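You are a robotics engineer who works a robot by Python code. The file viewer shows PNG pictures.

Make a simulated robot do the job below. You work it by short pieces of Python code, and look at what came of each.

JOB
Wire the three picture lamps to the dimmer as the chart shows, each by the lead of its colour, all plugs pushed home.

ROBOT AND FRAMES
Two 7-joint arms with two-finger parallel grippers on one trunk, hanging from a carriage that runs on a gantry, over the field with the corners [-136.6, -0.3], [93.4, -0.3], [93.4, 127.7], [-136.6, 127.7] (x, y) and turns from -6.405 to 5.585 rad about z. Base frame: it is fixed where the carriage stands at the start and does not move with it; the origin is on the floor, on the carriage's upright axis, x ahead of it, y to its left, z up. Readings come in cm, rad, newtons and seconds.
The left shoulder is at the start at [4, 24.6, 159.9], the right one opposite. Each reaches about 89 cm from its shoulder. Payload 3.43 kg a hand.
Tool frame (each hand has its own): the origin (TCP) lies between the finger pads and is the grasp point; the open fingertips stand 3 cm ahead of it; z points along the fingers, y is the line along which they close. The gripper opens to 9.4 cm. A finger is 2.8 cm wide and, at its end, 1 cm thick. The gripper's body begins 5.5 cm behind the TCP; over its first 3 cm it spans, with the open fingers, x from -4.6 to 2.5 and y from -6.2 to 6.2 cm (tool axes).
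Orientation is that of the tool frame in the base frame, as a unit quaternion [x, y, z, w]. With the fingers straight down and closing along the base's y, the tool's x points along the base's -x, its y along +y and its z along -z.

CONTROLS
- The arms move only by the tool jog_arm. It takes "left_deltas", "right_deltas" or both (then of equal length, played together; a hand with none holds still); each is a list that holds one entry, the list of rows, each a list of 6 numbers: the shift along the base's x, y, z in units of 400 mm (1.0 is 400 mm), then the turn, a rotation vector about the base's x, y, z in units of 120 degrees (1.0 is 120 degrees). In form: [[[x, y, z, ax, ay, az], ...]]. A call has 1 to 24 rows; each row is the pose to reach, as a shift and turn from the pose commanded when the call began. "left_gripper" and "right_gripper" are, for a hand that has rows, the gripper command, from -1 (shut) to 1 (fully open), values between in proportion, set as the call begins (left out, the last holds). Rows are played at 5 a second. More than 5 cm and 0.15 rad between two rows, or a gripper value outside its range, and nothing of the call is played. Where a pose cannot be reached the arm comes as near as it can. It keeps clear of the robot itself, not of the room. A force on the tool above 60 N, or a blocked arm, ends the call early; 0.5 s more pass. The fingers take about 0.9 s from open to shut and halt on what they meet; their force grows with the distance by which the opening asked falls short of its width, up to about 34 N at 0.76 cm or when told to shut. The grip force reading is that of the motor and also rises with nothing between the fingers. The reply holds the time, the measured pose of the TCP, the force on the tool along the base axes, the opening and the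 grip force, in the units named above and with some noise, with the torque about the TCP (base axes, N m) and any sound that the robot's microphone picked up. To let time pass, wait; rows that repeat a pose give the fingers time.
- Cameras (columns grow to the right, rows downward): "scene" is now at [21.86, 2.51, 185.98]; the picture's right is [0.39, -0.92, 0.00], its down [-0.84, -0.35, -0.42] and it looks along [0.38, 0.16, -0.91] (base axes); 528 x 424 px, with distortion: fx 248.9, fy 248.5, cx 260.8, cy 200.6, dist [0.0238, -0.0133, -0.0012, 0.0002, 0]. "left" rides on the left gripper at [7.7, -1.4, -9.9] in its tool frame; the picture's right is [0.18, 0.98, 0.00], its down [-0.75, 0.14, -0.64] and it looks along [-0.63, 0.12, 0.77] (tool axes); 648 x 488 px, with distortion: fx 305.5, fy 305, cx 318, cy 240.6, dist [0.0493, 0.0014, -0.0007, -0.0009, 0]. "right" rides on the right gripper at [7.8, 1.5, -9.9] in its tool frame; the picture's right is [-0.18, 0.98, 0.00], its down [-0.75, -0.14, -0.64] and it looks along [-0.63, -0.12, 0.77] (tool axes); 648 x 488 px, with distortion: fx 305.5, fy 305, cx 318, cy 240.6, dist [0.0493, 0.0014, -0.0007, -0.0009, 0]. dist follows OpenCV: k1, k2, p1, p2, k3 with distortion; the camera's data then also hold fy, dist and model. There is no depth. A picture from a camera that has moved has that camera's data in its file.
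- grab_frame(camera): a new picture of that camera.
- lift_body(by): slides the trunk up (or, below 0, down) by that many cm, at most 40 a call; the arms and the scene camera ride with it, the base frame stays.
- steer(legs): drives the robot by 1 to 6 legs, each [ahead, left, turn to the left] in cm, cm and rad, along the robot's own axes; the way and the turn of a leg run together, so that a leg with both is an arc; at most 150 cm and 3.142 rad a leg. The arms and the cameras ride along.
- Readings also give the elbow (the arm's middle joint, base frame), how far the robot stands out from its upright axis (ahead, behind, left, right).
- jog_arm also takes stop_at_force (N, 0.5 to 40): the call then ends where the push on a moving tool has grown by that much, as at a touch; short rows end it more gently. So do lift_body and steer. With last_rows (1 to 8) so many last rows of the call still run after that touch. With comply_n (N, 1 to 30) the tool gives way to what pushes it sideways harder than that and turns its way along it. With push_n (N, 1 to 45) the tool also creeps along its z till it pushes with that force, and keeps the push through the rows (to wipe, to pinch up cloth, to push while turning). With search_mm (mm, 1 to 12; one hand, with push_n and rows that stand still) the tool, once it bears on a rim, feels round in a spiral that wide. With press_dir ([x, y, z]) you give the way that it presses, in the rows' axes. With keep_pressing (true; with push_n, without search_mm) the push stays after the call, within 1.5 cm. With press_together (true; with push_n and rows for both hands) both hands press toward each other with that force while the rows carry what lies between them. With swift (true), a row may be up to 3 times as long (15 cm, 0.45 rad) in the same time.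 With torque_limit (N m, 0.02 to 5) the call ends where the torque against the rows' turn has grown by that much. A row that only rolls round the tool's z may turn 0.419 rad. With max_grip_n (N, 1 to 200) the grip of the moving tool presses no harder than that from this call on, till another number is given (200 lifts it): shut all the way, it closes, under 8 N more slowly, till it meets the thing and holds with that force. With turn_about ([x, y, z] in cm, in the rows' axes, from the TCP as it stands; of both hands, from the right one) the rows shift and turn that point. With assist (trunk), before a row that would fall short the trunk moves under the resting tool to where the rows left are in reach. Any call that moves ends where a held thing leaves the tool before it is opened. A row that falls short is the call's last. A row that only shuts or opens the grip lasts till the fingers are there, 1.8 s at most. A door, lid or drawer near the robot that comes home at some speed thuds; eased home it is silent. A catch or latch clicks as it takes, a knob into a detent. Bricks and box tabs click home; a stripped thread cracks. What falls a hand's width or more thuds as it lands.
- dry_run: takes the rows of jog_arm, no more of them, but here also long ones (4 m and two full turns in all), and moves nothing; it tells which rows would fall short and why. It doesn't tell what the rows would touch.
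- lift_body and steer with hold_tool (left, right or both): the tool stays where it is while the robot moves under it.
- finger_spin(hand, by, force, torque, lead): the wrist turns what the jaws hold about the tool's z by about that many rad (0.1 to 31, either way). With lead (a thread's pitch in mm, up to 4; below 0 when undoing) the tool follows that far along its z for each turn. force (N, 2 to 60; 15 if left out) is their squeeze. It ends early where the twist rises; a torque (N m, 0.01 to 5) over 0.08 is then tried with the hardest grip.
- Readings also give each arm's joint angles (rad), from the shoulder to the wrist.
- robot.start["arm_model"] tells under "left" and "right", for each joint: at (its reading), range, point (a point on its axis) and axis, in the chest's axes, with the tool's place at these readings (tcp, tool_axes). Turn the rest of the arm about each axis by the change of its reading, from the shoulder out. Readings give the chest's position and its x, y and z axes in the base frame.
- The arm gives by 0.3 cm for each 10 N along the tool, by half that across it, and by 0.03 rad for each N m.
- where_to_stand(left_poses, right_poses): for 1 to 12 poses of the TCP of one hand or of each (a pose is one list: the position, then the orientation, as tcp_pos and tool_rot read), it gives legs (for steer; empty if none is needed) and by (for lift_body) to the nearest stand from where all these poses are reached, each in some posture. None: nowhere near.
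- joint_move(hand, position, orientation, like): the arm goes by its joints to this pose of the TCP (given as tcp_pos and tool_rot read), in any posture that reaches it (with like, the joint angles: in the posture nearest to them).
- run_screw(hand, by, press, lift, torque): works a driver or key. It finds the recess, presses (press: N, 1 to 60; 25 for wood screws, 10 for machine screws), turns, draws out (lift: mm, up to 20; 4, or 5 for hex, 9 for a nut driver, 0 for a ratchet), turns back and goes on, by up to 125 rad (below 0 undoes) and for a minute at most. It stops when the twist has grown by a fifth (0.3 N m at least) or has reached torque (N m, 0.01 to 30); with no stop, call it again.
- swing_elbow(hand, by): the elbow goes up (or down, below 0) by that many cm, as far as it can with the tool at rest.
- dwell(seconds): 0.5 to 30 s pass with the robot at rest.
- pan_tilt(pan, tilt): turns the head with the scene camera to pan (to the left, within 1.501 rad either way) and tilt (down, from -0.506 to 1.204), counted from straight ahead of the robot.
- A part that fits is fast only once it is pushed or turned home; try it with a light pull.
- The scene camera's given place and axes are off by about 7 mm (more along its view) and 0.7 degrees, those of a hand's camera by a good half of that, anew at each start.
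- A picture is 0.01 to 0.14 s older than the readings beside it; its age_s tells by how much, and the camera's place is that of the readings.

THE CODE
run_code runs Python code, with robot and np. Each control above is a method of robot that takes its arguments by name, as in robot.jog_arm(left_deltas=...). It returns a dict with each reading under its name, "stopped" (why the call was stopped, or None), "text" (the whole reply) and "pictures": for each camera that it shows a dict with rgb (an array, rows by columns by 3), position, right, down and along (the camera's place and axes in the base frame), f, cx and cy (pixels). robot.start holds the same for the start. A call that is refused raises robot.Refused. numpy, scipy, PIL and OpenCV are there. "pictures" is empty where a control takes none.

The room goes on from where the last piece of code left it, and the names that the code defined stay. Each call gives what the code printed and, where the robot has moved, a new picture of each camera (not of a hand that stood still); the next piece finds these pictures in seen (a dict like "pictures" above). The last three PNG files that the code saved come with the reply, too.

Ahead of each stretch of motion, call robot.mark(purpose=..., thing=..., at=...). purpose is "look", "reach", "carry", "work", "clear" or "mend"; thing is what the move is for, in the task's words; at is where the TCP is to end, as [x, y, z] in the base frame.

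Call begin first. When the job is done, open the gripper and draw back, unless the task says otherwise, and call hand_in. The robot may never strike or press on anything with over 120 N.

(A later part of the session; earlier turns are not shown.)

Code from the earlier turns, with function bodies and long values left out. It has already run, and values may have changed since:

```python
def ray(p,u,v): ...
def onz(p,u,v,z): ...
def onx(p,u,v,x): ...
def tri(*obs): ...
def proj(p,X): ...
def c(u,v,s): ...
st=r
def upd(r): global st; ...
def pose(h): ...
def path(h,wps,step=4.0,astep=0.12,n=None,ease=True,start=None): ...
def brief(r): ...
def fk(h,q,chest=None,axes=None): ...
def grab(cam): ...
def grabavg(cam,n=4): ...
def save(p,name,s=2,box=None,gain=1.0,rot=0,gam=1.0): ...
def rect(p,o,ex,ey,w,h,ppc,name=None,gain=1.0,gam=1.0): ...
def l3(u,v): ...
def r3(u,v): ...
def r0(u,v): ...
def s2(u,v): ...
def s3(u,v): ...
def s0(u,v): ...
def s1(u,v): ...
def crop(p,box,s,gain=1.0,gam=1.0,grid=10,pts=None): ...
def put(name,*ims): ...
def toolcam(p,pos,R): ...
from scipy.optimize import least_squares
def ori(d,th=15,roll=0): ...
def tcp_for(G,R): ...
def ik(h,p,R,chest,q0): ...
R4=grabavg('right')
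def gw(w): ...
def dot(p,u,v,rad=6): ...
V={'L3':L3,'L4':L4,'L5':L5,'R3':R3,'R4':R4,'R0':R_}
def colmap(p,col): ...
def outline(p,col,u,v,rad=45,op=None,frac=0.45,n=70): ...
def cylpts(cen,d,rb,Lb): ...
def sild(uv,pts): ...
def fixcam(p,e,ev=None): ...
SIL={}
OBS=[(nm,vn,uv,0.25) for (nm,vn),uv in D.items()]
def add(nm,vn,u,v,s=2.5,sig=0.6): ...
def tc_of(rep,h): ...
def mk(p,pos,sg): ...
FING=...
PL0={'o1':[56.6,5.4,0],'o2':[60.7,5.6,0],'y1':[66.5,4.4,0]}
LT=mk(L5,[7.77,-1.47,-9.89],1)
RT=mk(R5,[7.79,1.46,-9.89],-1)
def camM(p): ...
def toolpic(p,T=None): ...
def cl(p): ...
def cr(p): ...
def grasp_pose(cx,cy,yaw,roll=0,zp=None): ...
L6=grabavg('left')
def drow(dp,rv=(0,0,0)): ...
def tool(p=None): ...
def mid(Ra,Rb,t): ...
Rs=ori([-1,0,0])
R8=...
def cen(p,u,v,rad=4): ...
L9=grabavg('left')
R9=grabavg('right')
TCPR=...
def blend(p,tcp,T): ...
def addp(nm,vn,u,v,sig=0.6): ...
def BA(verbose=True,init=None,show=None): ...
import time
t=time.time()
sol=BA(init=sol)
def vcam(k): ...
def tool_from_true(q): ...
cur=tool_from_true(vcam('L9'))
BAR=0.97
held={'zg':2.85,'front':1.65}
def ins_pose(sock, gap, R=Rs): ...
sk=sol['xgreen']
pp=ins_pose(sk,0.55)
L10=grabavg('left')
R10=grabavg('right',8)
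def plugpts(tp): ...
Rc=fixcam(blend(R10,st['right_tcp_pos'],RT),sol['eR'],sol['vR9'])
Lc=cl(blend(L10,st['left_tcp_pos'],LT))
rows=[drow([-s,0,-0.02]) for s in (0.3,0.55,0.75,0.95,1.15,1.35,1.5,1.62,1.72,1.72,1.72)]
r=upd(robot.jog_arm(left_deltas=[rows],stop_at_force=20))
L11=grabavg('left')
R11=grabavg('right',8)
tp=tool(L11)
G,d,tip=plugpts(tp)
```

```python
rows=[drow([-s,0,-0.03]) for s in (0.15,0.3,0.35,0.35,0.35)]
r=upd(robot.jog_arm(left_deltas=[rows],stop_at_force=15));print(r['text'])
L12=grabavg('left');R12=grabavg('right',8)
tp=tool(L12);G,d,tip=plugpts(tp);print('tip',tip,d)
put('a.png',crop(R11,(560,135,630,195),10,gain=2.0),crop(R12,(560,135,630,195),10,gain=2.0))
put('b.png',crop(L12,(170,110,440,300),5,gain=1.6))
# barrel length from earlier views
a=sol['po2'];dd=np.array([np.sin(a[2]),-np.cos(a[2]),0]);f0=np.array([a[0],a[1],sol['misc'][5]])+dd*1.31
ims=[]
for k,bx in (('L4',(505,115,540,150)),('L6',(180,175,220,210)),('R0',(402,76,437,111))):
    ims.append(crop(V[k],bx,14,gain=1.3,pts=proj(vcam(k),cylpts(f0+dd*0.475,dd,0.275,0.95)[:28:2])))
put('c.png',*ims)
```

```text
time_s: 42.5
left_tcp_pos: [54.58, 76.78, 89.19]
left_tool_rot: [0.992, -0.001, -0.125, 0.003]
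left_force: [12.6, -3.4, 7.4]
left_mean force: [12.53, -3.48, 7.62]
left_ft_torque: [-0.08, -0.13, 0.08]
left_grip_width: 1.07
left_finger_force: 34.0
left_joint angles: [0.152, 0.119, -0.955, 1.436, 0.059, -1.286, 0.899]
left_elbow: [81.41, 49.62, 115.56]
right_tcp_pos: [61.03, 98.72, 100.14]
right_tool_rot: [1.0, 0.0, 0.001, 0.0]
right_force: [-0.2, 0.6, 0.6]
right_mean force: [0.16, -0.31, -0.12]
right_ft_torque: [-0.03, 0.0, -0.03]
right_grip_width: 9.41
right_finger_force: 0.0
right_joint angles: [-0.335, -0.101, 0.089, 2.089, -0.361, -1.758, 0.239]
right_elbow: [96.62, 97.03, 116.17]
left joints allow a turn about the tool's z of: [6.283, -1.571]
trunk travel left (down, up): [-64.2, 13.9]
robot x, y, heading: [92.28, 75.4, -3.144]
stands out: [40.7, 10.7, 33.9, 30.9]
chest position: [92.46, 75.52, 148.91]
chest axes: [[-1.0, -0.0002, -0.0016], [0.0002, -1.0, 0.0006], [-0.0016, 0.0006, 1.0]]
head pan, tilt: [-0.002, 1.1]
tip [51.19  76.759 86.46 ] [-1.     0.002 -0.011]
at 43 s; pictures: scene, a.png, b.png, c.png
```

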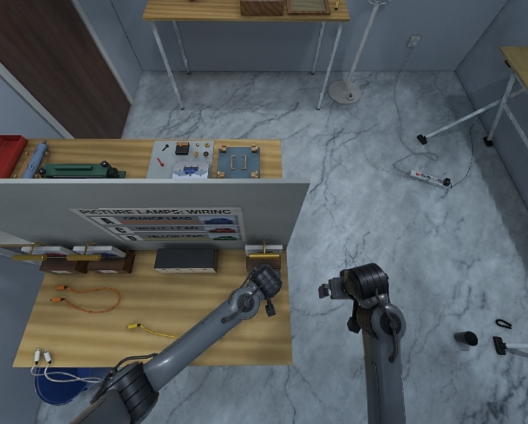

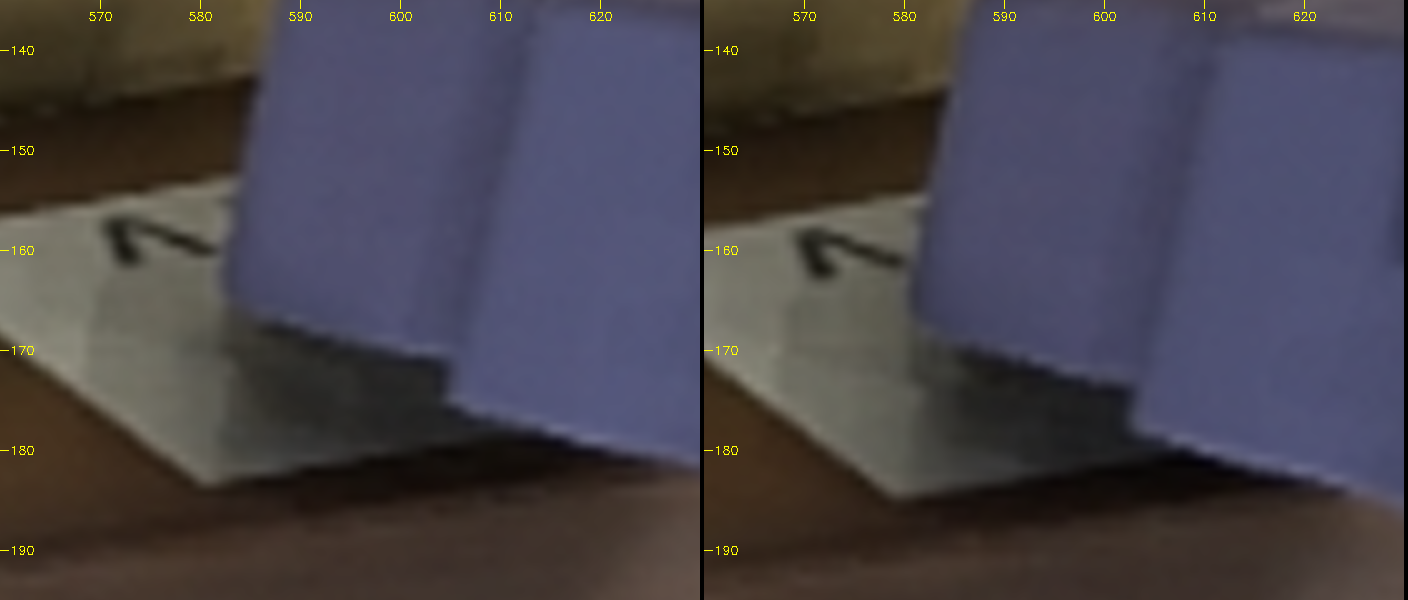

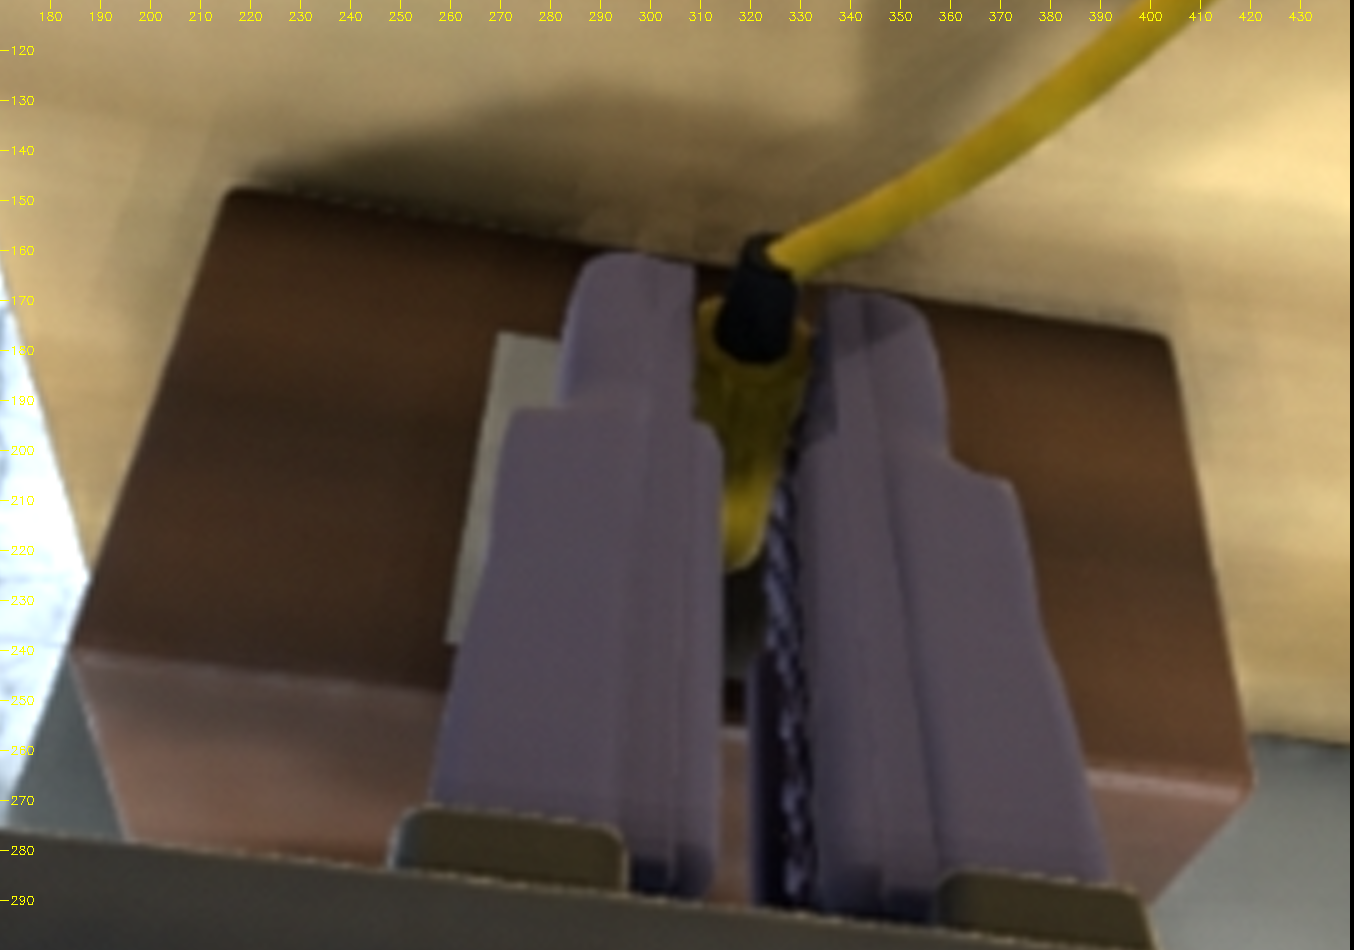

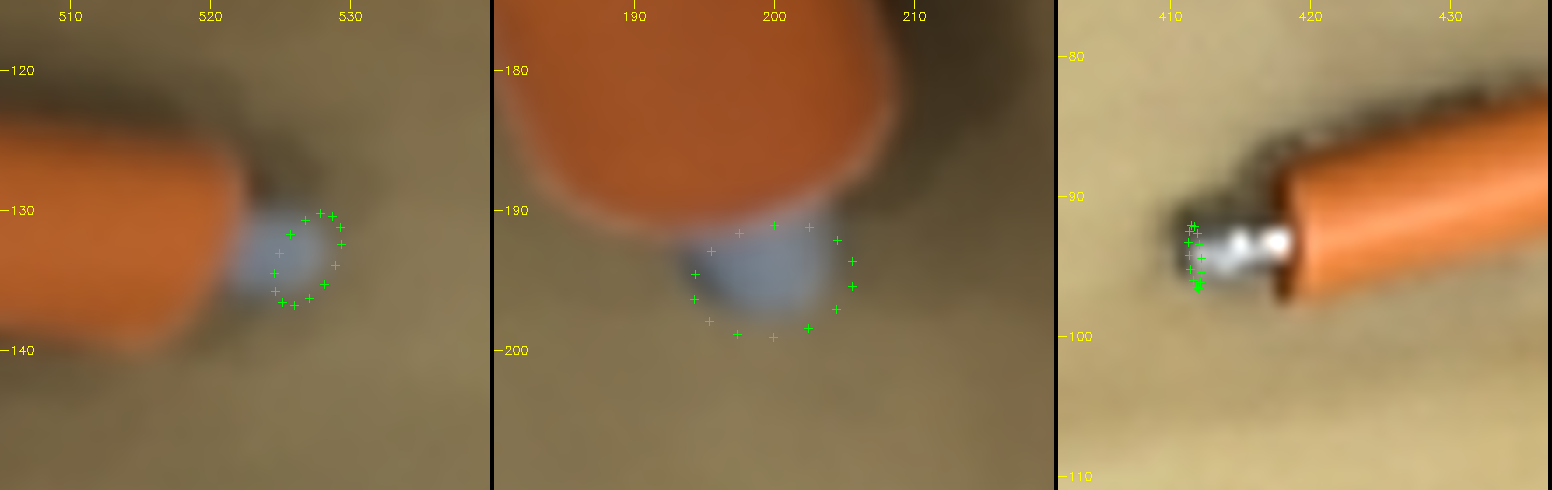

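```python
robot.mark(purpose="work",thing="light pull on the yellow plug",at=[54.65,76.75,89.2])
rows=[drow([s,0,0.05]) for s in (0.4,0.7,0.82,0.82,0.82)]
r=upd(robot.jog_arm(left_deltas=[rows]));print(r['text'])
L13=grabavg('left');R13=grabavg('right',8)
put('a.png',crop(R12,(560,135,630,195),10,gain=2.0),crop(R13,(560,135,630,195),10,gain=2.0))
put('b.png',crop(L13,(170,110,440,300),5,gain=1.6))
```

```text
time_s: 43.6
left_tcp_pos: [54.61, 76.77, 89.16]
left_tool_rot: [0.991, 0.0, -0.131, 0.002]
left_force: [-1.0, -1.7, -0.6]
left_mean force: [-1.94, -1.77, -0.3]
left_ft_torque: [-0.05, -0.03, 0.05]
left_grip_width: 1.07
left_finger_force: 33.6
left_joint angles: [0.15, 0.129, -0.97, 1.447, 0.073, -1.278, 0.906]
left_elbow: [81.26, 49.14, 115.84]
right_tcp_pos: [60.84, 98.62, 100.28]
right_tool_rot: [1.0, 0.0, 0.0, 0.0]
right_force: [0.1, -1.0, 0.9]
right_mean force: [-0.1, -0.08, 0.2]
right_ft_torque: [0.01, -0.02, 0.03]
right_grip_width: 9.41
right_finger_force: 0.1
right_joint angles: [-0.335, -0.101, 0.089, 2.091, -0.361, -1.758, 0.239]
right_elbow: [96.62, 97.03, 116.17]
left joints allow a turn about the tool's z of: [6.283, -1.745]
trunk travel left (down, up): [-64.2, 13.9]
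robot x, y, heading: [92.27, 75.4, -3.144]
stands out: [40.6, 10.5, 34.2, 30.9]
chest position: [92.3, 75.51, 148.84]
chest axes: [[-1.0, -0.0002, 0.0003], [0.0002, -1.0, 0.0002], [0.0003, 0.0002, 1.0]]
head pan, tilt: [-0.002, 1.1]
at 44 s; pictures: scene, a.png, b.png
```

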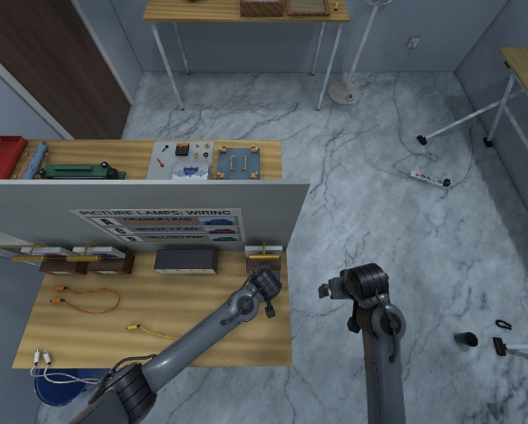

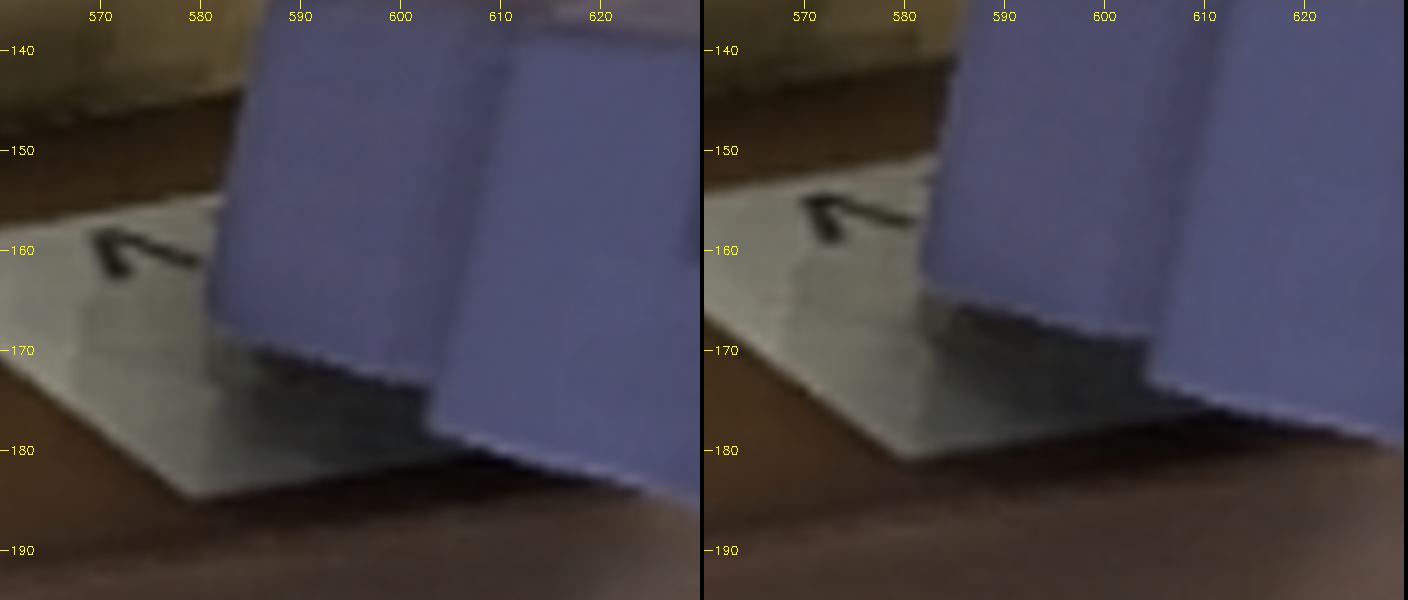

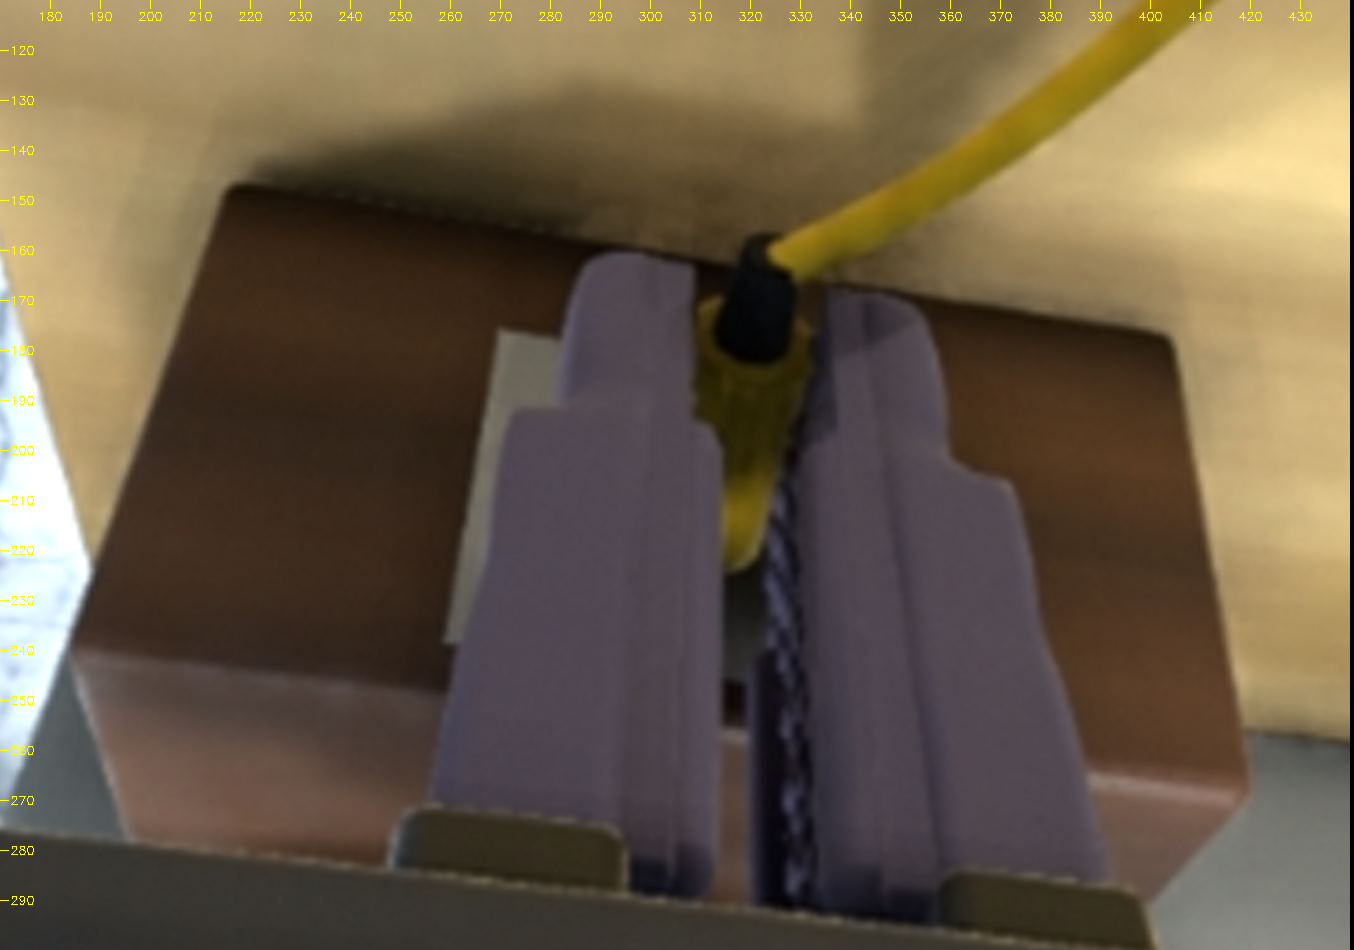

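```python
def fakecam(p,R,T=None):
    T=fixcam(T or LT,sol['eL']);q=dict(T);q['position']=np.array(p)+R.apply(T['position'])
    for k in('right','down','along'): q[k]=R.apply(T[k])
    return q
for pos in ([62,66,96],[62,64,98],[62,62,100],[62,60,102]):
    print(pos,proj(fakecam(pos,Rs),[[44,33.5,97],[44,33.5,101],[44,33.5,108]]).ravel())
print(proj(vcam('L9'),[[44,45,97],[44,45,99],[44,45,101]]).ravel())
```

```text
[62, 66, 96] [618.071 393.201 645.185 445.362 711.361 568.779]
[62, 64, 98] [587.522 368.253 610.193 415.621 664.317 525.29 ]
[62, 62, 100] [559.505 345.274 578.477 388.568 622.886 486.925]
[62, 60, 102] [533.655 323.98  549.514 363.776 585.994 452.703]
[619.122 406.697 632.57  433.287 647.62  462.72 ]
at 44 s; pictures: none, as the robot has not moved
```

```python
robot.mark(purpose="clear",thing="yellow plug in the green car's lamp",at=[62,65,97])
p0,R0=pose('left');up=-Rs.apply([0,0,1])
rows=[drow([-0.1,0,0])]*3+path('left',[p0+up*2.5,p0+up*4.5+[1.5,-0.5,0],[62,65,97]],start=(p0,R0),step=3.2)
print(len(rows),robot.dry_run(left_deltas=[rows])['text'])
r=upd(robot.jog_arm(left_deltas=[rows],left_gripper=gw(3.0)));brief(r)
L14=grabavg('left');R14=grabavg('right',8);S14=grabavg('scene')
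rect(cl(L14),[44,25,108],[0,1,0],[0,0,-1],25,15,40,'a.png',gain=1.8)
put('b.png',crop(R14,(540,105,648,200),9,gain=2.0),crop(L14,(60,130,220,290),5,gain=1.6))
put('c.png',crop(S14,(0,240,330,410),4.5,gain=1.5))
```

```text
10 every row is in reach
stopped : None | time_s : 46.7 | left_tcp_pos : [62.28, 65.1, 96.94] | left_tool_rot : [0.991, 0.0, -0.131, 0.001] | left_force : [-0.3, 0.3, -0.7] | left_ft_torque : [0.0, -0.02, -0.04] | left_grip_width : 2.95 | left_finger_force : 0.0 | left_joint angles : [-0.161, 0.457, -0.792, 2.039, 0.075, -1.428, 0.815] | left_elbow : [90.78, 38.11, 117.38] | right_tcp_pos : [60.88, 98.66, 100.26] | right_tool_rot : [1.0, 0.0, 0.0, 0.0] | right_force : [-0.4, -0.2, -0.8] | right_ft_torque : [-0.05, 0.04, 0.0] | right_grip_width : 9.41 | right_finger_force : 0.0 | right_joint angles : [-0.335, -0.101, 0.089, 2.089, -0.361, -1.758, 0.239] | right_elbow : [96.62, 97.03, 116.17] | left joints allow a turn about the tool's z of : [6.283, -3.665] | trunk travel left (down, up) : [-64.2, 13.9] | robot x, y, heading : [92.27, 75.41, -3.144] | stands out : [36.2, 10.5, 45.4, 30.9] | chest position : [92.33, 75.52, 148.84] | head pan, tilt : [-0.002, 1.098] |
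at 47 s; pictures: scene, left, a.png, b.png, c.png
```

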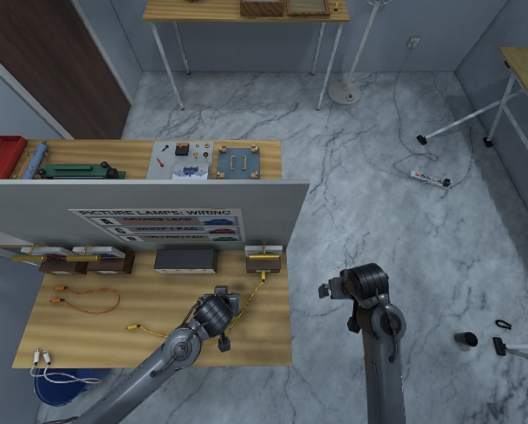

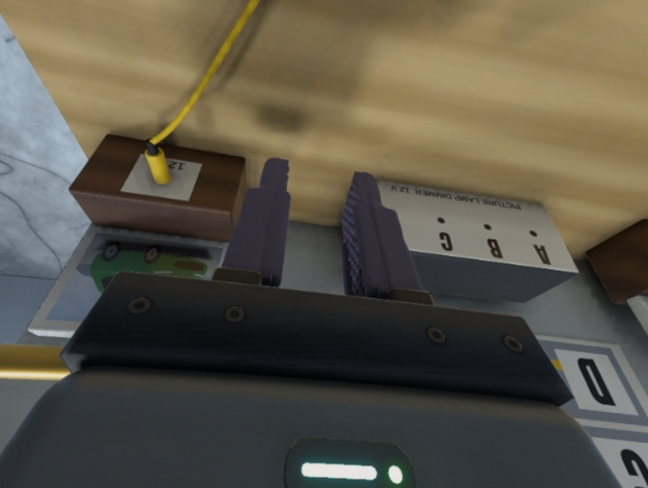

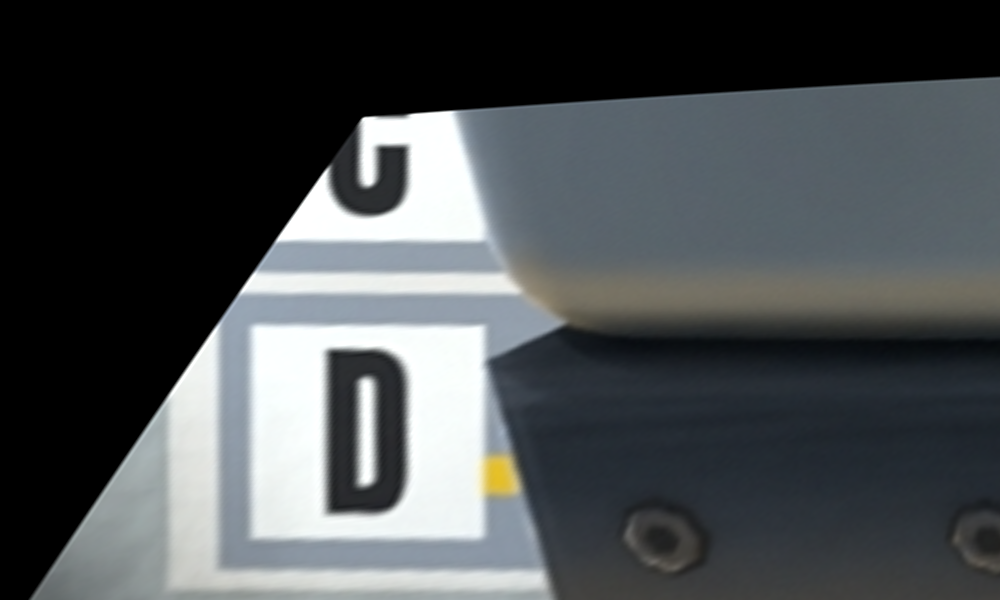

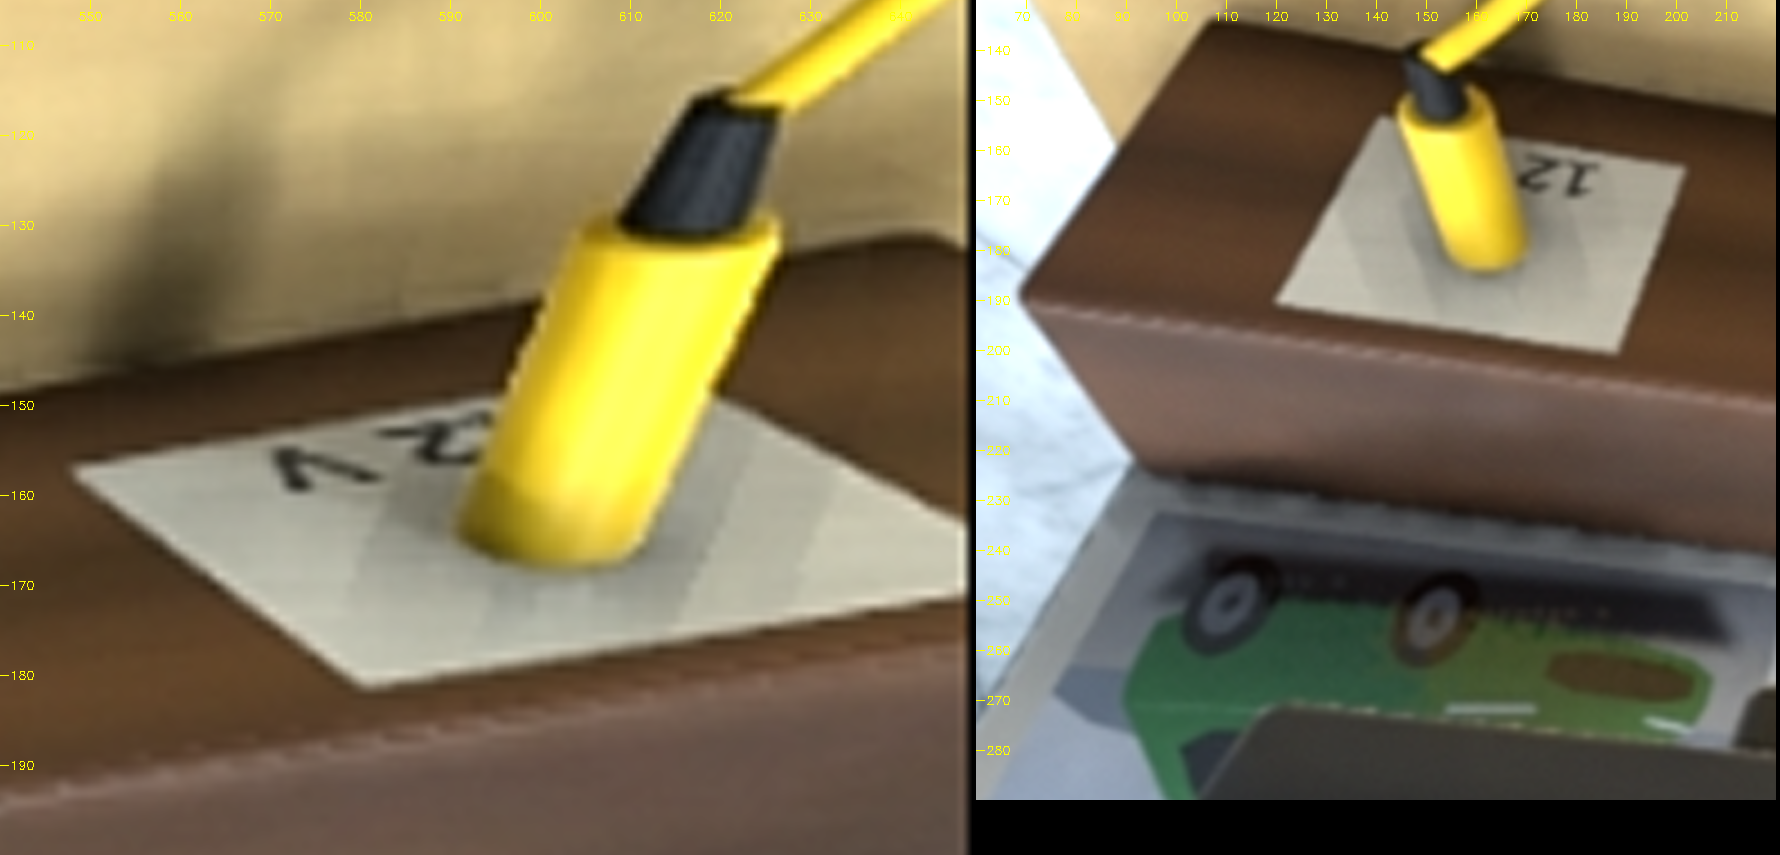

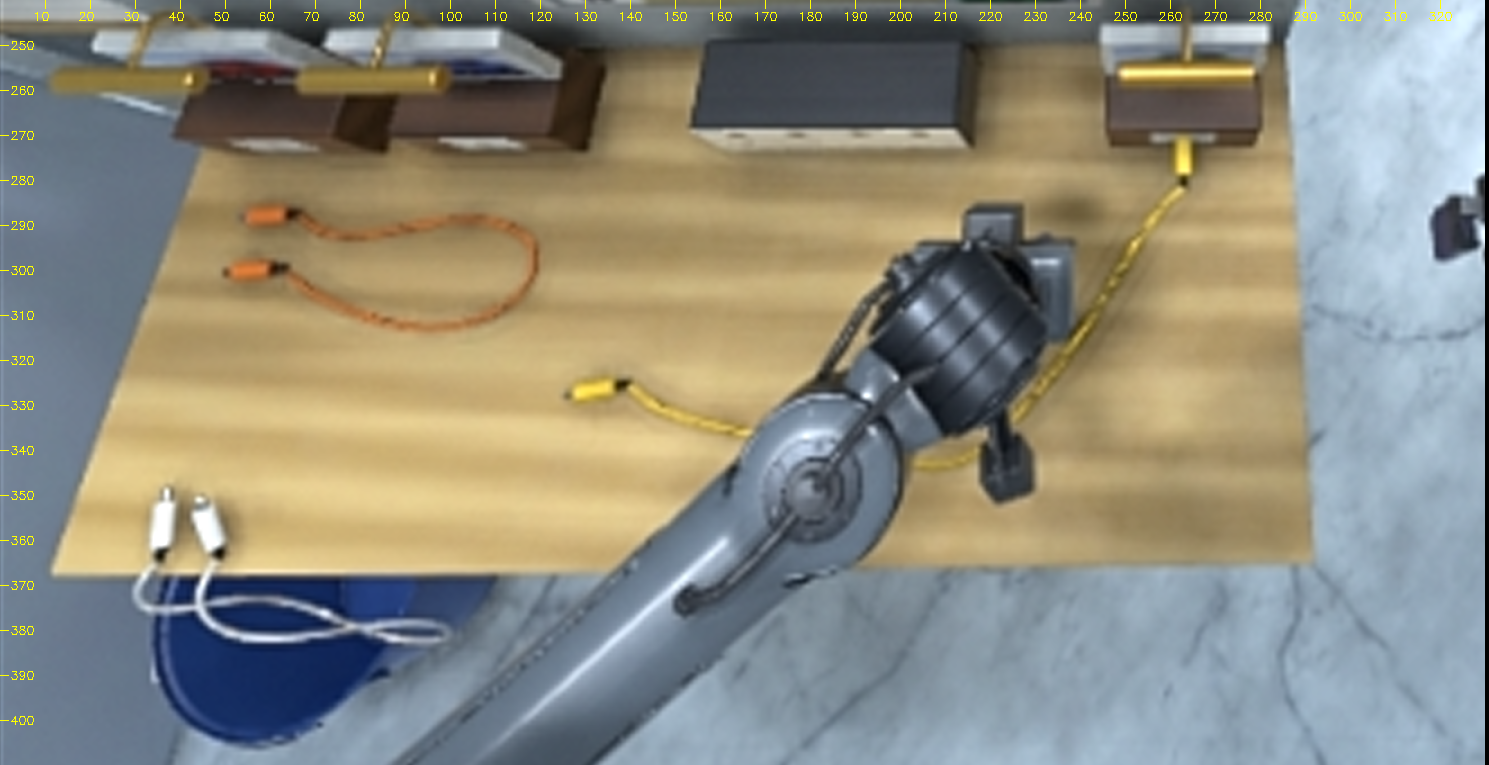

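```python
robot.mark(purpose="reach",thing="yellow lead's second plug",at=[69,35.5,85.3])
r=upd(robot.steer(legs=[[0,25,0]]));brief(r)
S15=grabavg('scene');L15=grabavg('left');R15=grabavg('right')
def ccen(p,col,u,v,rad=9):
    o=outline(p,col,u,v,rad=rad+8);return o.mean(0)
zp=sol['misc'][5]
def sfit(p,col,uv,x0,z=None,rad=16,rb=0.6,Lb=2.6,bias=0.3,pts=None):
    pts=outline(p,col,*uv,rad=rad) if pts is None else pts;z=z or zp
    f=lambda a:sild(proj(p,cylpts(np.array([a[0],a[1],z]),[np.sin(a[2]),-np.cos(a[2]),0],rb,Lb)),pts)+bias
    s=least_squares(f,x0,loss='soft_l1',f_scale=0.5);return s.x,f(s.x).std(),pts
ref=sfit(S14,'o',(56,300),[60.7,5,0])[0];print('ref',ref,sol['po2'])
y2=sfit(S14,'o',(131,326.5),[69,34,0.15]);print(y2[:2])
put('a.png',crop(S15,(60,240,390,410),4.5,gain=1.5))
```

```text
stopped : None | time_s : 48.9 | left_tcp_pos : [62.11, 39.63, 97.0] | left_tool_rot : [0.991, -0.001, -0.131, 0.001] | left_force : [0.2, 0.1, -0.1] | left_ft_torque : [-0.01, 0.04, 0.0] | left_grip_width : 2.95 | left_finger_force : 0.0 | left_joint angles : [-0.159, 0.457, -0.794, 2.037, 0.075, -1.429, 0.815] | left_elbow : [90.93, 12.78, 117.63] | right_tcp_pos : [60.86, 73.25, 100.3] | right_tool_rot : [1.0, -0.001, -0.001, 0.001] | right_force : [0.7, -0.1, 0.5] | right_ft_torque : [0.02, -0.02, 0.0] | right_grip_width : 9.41 | right_finger_force : 0.2 | right_joint angles : [-0.335, -0.101, 0.089, 2.089, -0.361, -1.758, 0.239] | right_elbow : [96.34, 71.75, 116.14] | trunk travel left (down, up) : [-64.2, 13.9] | robot x, y, heading : [92.26, 50.1, 3.137] | stands out : [36.2, 10.5, 45.4, 30.9] | chest position : [92.21, 50.13, 148.99] | head pan, tilt : [-0.002, 1.098] | 
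ref [60.821  5.003  0.003] [60.737  5.549  0.058]
(array([69.053, 33.252,  0.138]), np.float64(0.3554345296297917))
at 49 s; pictures: scene, right, left, a.png
```

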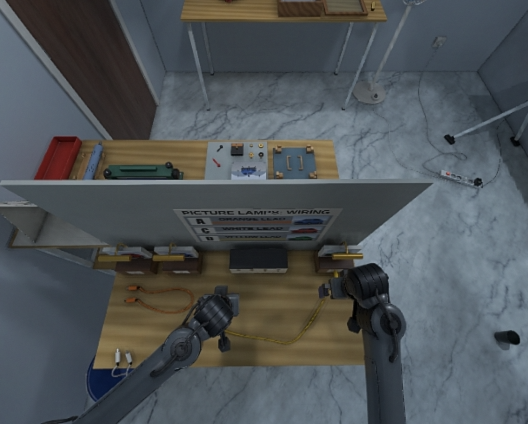

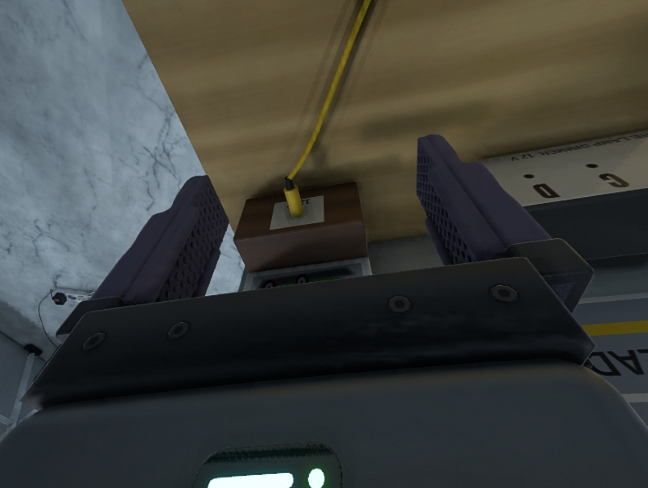

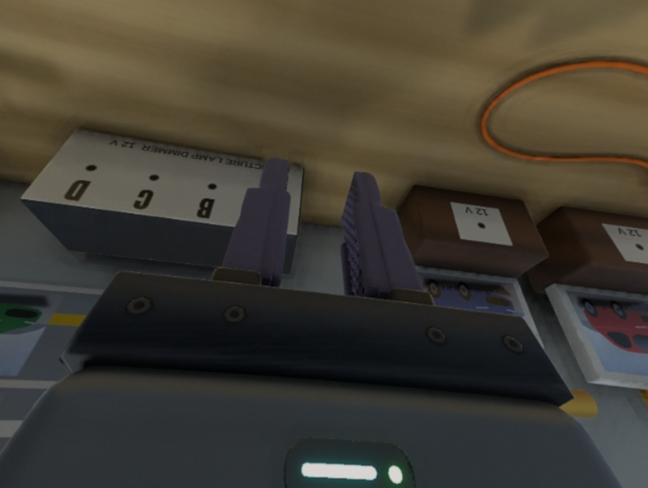

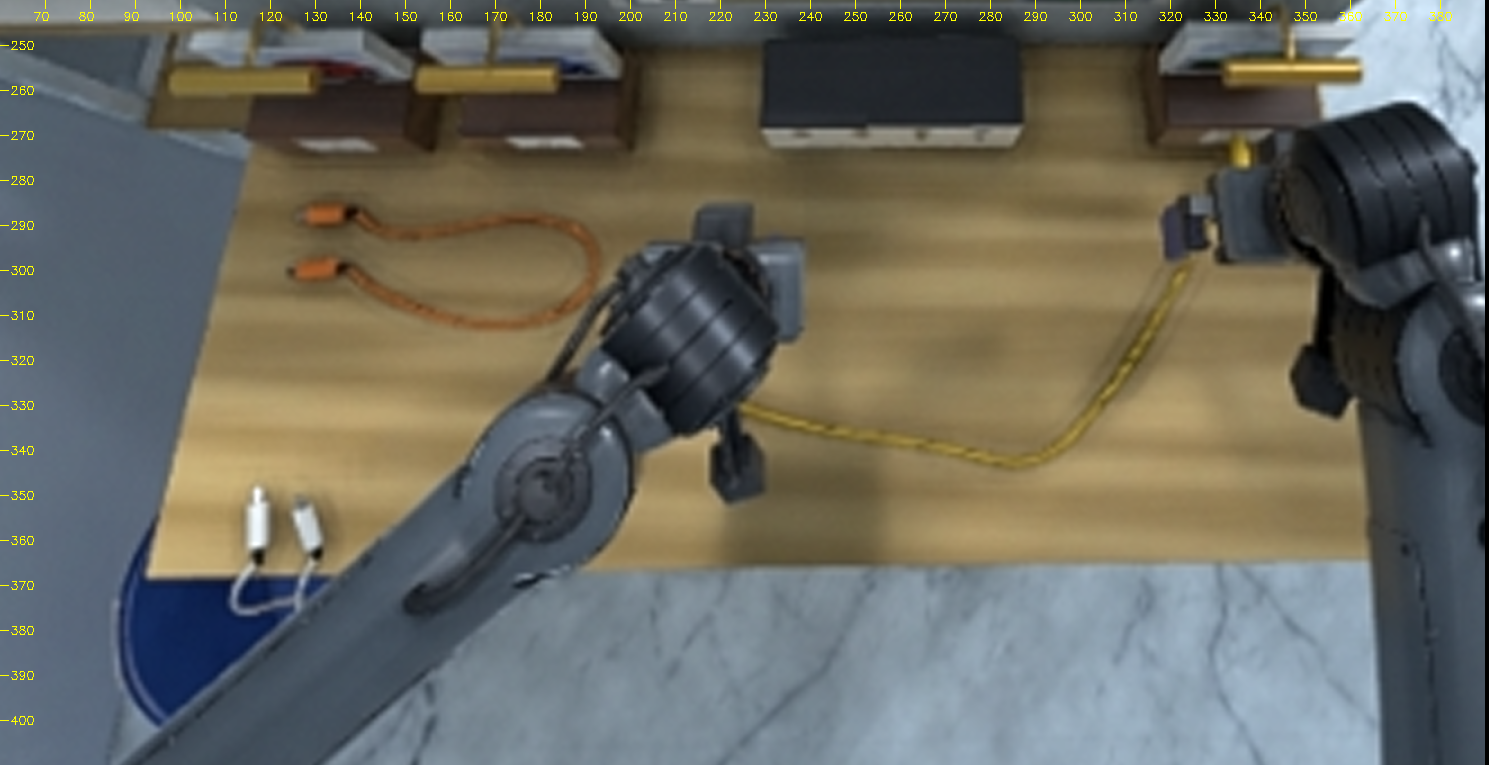

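```python
V['L15']=blend(L15,st['left_tcp_pos'],LT)
for nm,uv in [('D',(91,168)),('C',(154,177.5)),('B',(212,186.5)),('blue',(481,225)),('red',(639,246))]:
    OBS.append((nm,'L15',dot(L15,*uv,rad=8),0.25 if nm!='red' else 0.4));print(OBS[-1], proj(cl(V['L15']),sol['x'+nm]))
ZG=2.85;FRONT=1.65
pg,Rg=grasp_pose(69.0,33.8,0.17)
cur=tool(L15);pre=pg-Rg.apply([0,0,4.0])
rows=path('left',[(pre+[-1,1.2,3.0],mid(cur[1],Rg,0.75)),(pre,Rg)],start=cur,astep=0.135)
d=robot.dry_run(left_deltas=[rows])['text'];print(len(rows),d)
if 'every row' in d:
    r=upd(robot.jog_arm(left_deltas=[rows]));brief(r)
    L16=grabavg('left');C16=cl(blend(L16,st['left_tcp_pos'],LT))
    uv=proj(C16,[69,33.8,zp])[0];print(uv)
    put('a.png',crop(L16,(240,100,410,260),7,gain=1.6,pts=[uv]))
```

```text
('D', 'L15', (90.8396830216886, 167.47226147790846), 0.25) [[ 88.802 167.424]]
('C', 'L15', (153.65899988479495, 177.14219689217487), 0.25) [[151.86  177.065]]
('B', 'L15', (211.85739997333604, 186.08108048054274), 0.25) [[210.392 185.931]]
('blue', 'L15', (480.9798289025157, 225.01393571166975), 0.25) [[479.711 224.565]]
('red', 'L15', (639.1155929705952, 246.4303126828317), 0.4) [[637.86 245.81]]
14 every row is in reach
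stopped : None | time_s : 52.0 | left_tcp_pos : [68.78, 35.97, 89.18] | left_tool_rot : [0.638, 0.758, -0.084, 0.103] | left_force : [0.9, 0.4, 0.7] | left_ft_torque : [-0.03, 0.0, 0.02] | left_grip_width : 2.95 | left_finger_force : 0.0 | left_joint angles : [-0.045, 0.389, -1.089, 1.735, 0.878, -1.653, 1.965] | left_elbow : [88.29, 14.87, 116.38] | right_tcp_pos : [60.87, 73.24, 100.3] | right_tool_rot : [1.0, -0.001, -0.001, 0.001] | right_force : [-0.6, -1.2, 0.4] | right_ft_torque : [-0.02, -0.01, -0.03] | right_grip_width : 9.41 | right_finger_force : 0.0 | right_joint angles : [-0.335, -0.101, 0.089, 2.089, -0.361, -1.758, 0.239] | right_elbow : [96.34, 71.75, 116.14] | left joints allow a turn about the tool's z of : [6.283, -1.396] | trunk travel left (down, up) : [-64.2, 13.9] | robot x, y, heading : [92.26, 50.05, 3.137] | stands out : [36.1, 10.5, 42.5, 30.9] | chest position : [92.22, 50.09, 148.99] | head pan, tilt : [-0.002, 1.1] | 
[312.257 161.492]
at 52 s; pictures: scene, left, a.png
```

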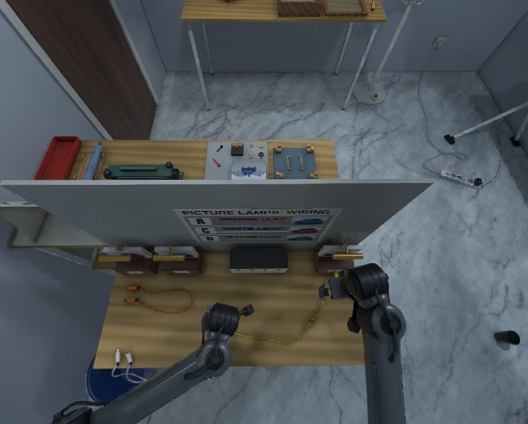

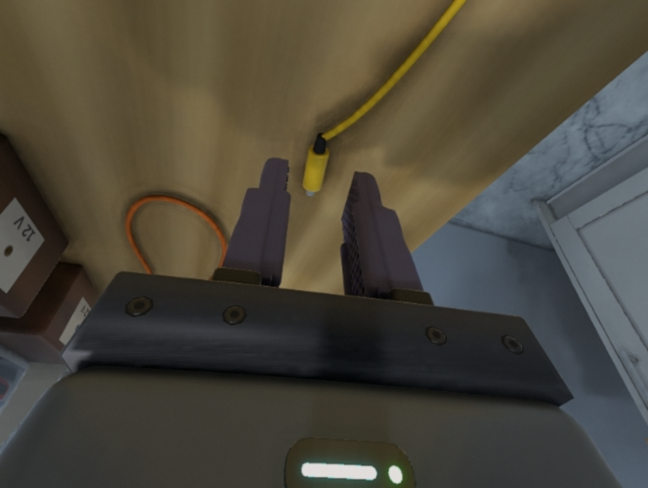

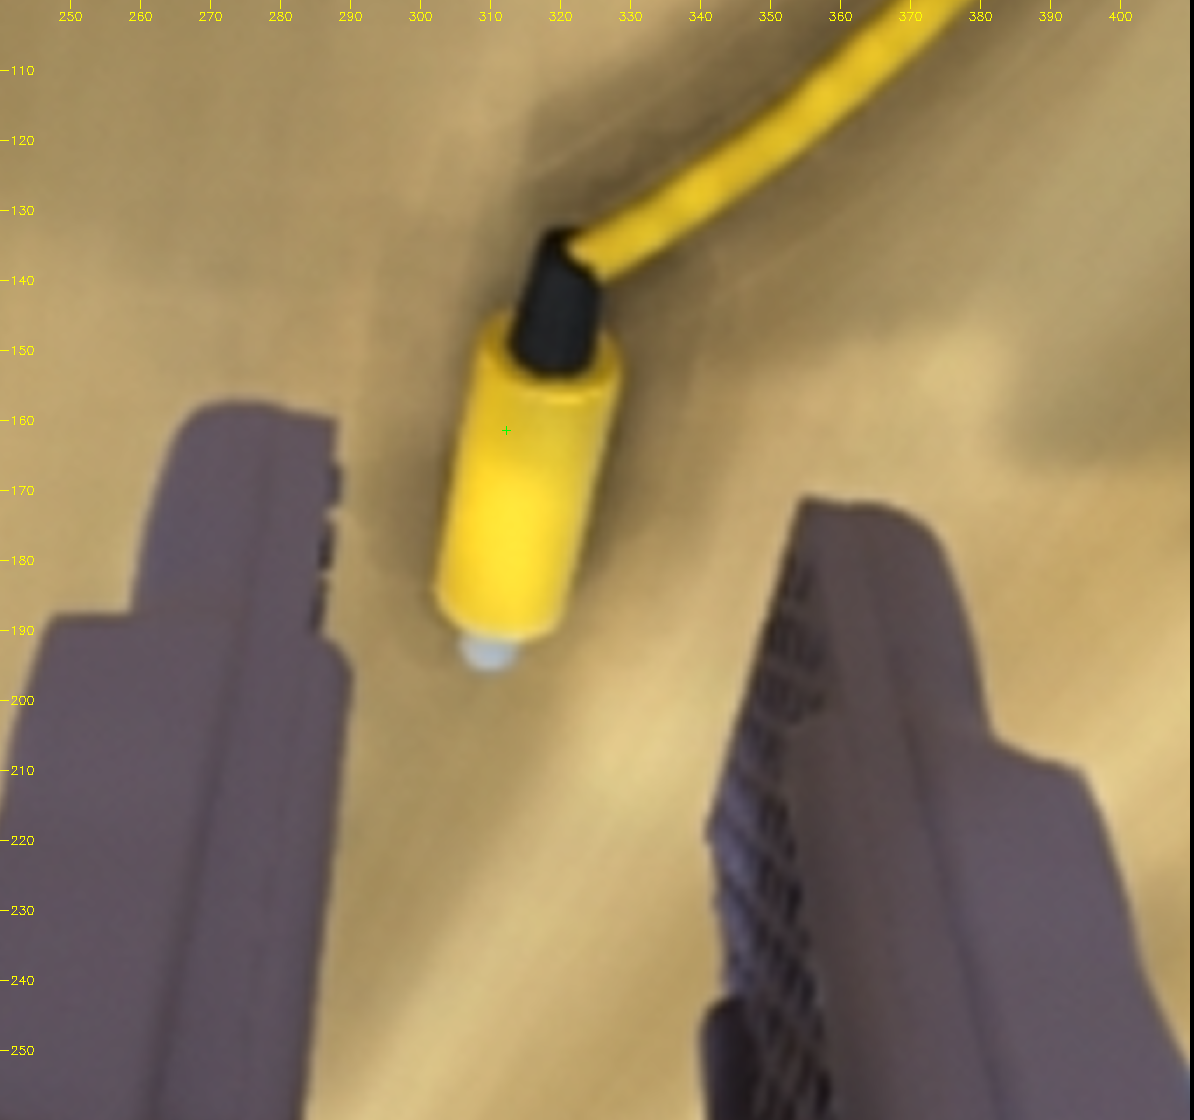

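```python
def look():
    p=grabavg('left');return cl(blend(p,st['left_tcp_pos'],LT))
def fitplug(C,col,guess,z=None):
    uv=proj(C,[guess[0],guess[1],(z or zp)+0.4])[0]
    a,e,pts=sfit(C,col,uv,guess,z=z,rad=50,rb=0.61,Lb=2.62,bias=0.13)
    dd=[np.sin(a[2]),-np.cos(a[2]),0]
    ov=proj(C,cylpts(np.array([a[0],a[1],z or zp]),dd,0.61,2.62))
    print('plug',a,'rms',round(e,2));return a,ov
def descend(C,a,roll=0):
    cur=tool_from_true(C);pg,Rg=grasp_pose(*a,roll=roll);ax=Rg.apply([0,0,1])
    rows=path('left',[(pg-ax*1.5,Rg)],start=cur,n=2)
    for s in (0.55,0.15,0): rows+=path('left',[(pg-ax*s,Rg)],start=cur,n=1)
    r=upd(robot.jog_arm(left_deltas=[rows],stop_at_force=4))
    print('stopped',r['stopped'],'tcp',r['left_tcp_pos'],'aim',pg,'F',r['left_force'],r.get('heard'))
    return r
def intool(C,a,z=None):
    p,R=tool_from_true(C);cen=np.array([a[0],a[1],z or zp]);dd=np.array([np.sin(a[2]),-np.cos(a[2]),0])
    return R.inv().apply(cen-p),R.inv().apply(dd)
a,ov=fitplug(C16,'o',[69.1,33.3,0.2])
descend(C16,a)
C17=look();a,ov=fitplug(C17,'o',a);pg,Rg=grasp_pose(*a);cur=tool_from_true(C17)
print('left to go',pg-cur[0],(Rg*cur[1].inv()).as_rotvec(),'in tool',intool(C17,a))
put('a.png',crop(C17,(240,120,410,260),7,gain=1.6,pts=ov))
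```

```text
plug [69.31  33.368  0.17 ] rms 0.31
stopped None tcp [68.94, 34.45, 85.23] aim [69.126 34.44  85.327] F [0.0, 0.2, 0.0] None
plug [69.015 33.559  0.167] rms 0.36
left to go [-0.103  0.209  0.092] [-0.004 -0.002 -0.004] in tool (array([-0.159, -0.068,  2.793]), array([-0.967, -0.004,  0.254]))
at 54 s; pictures: scene, left, a.png
```

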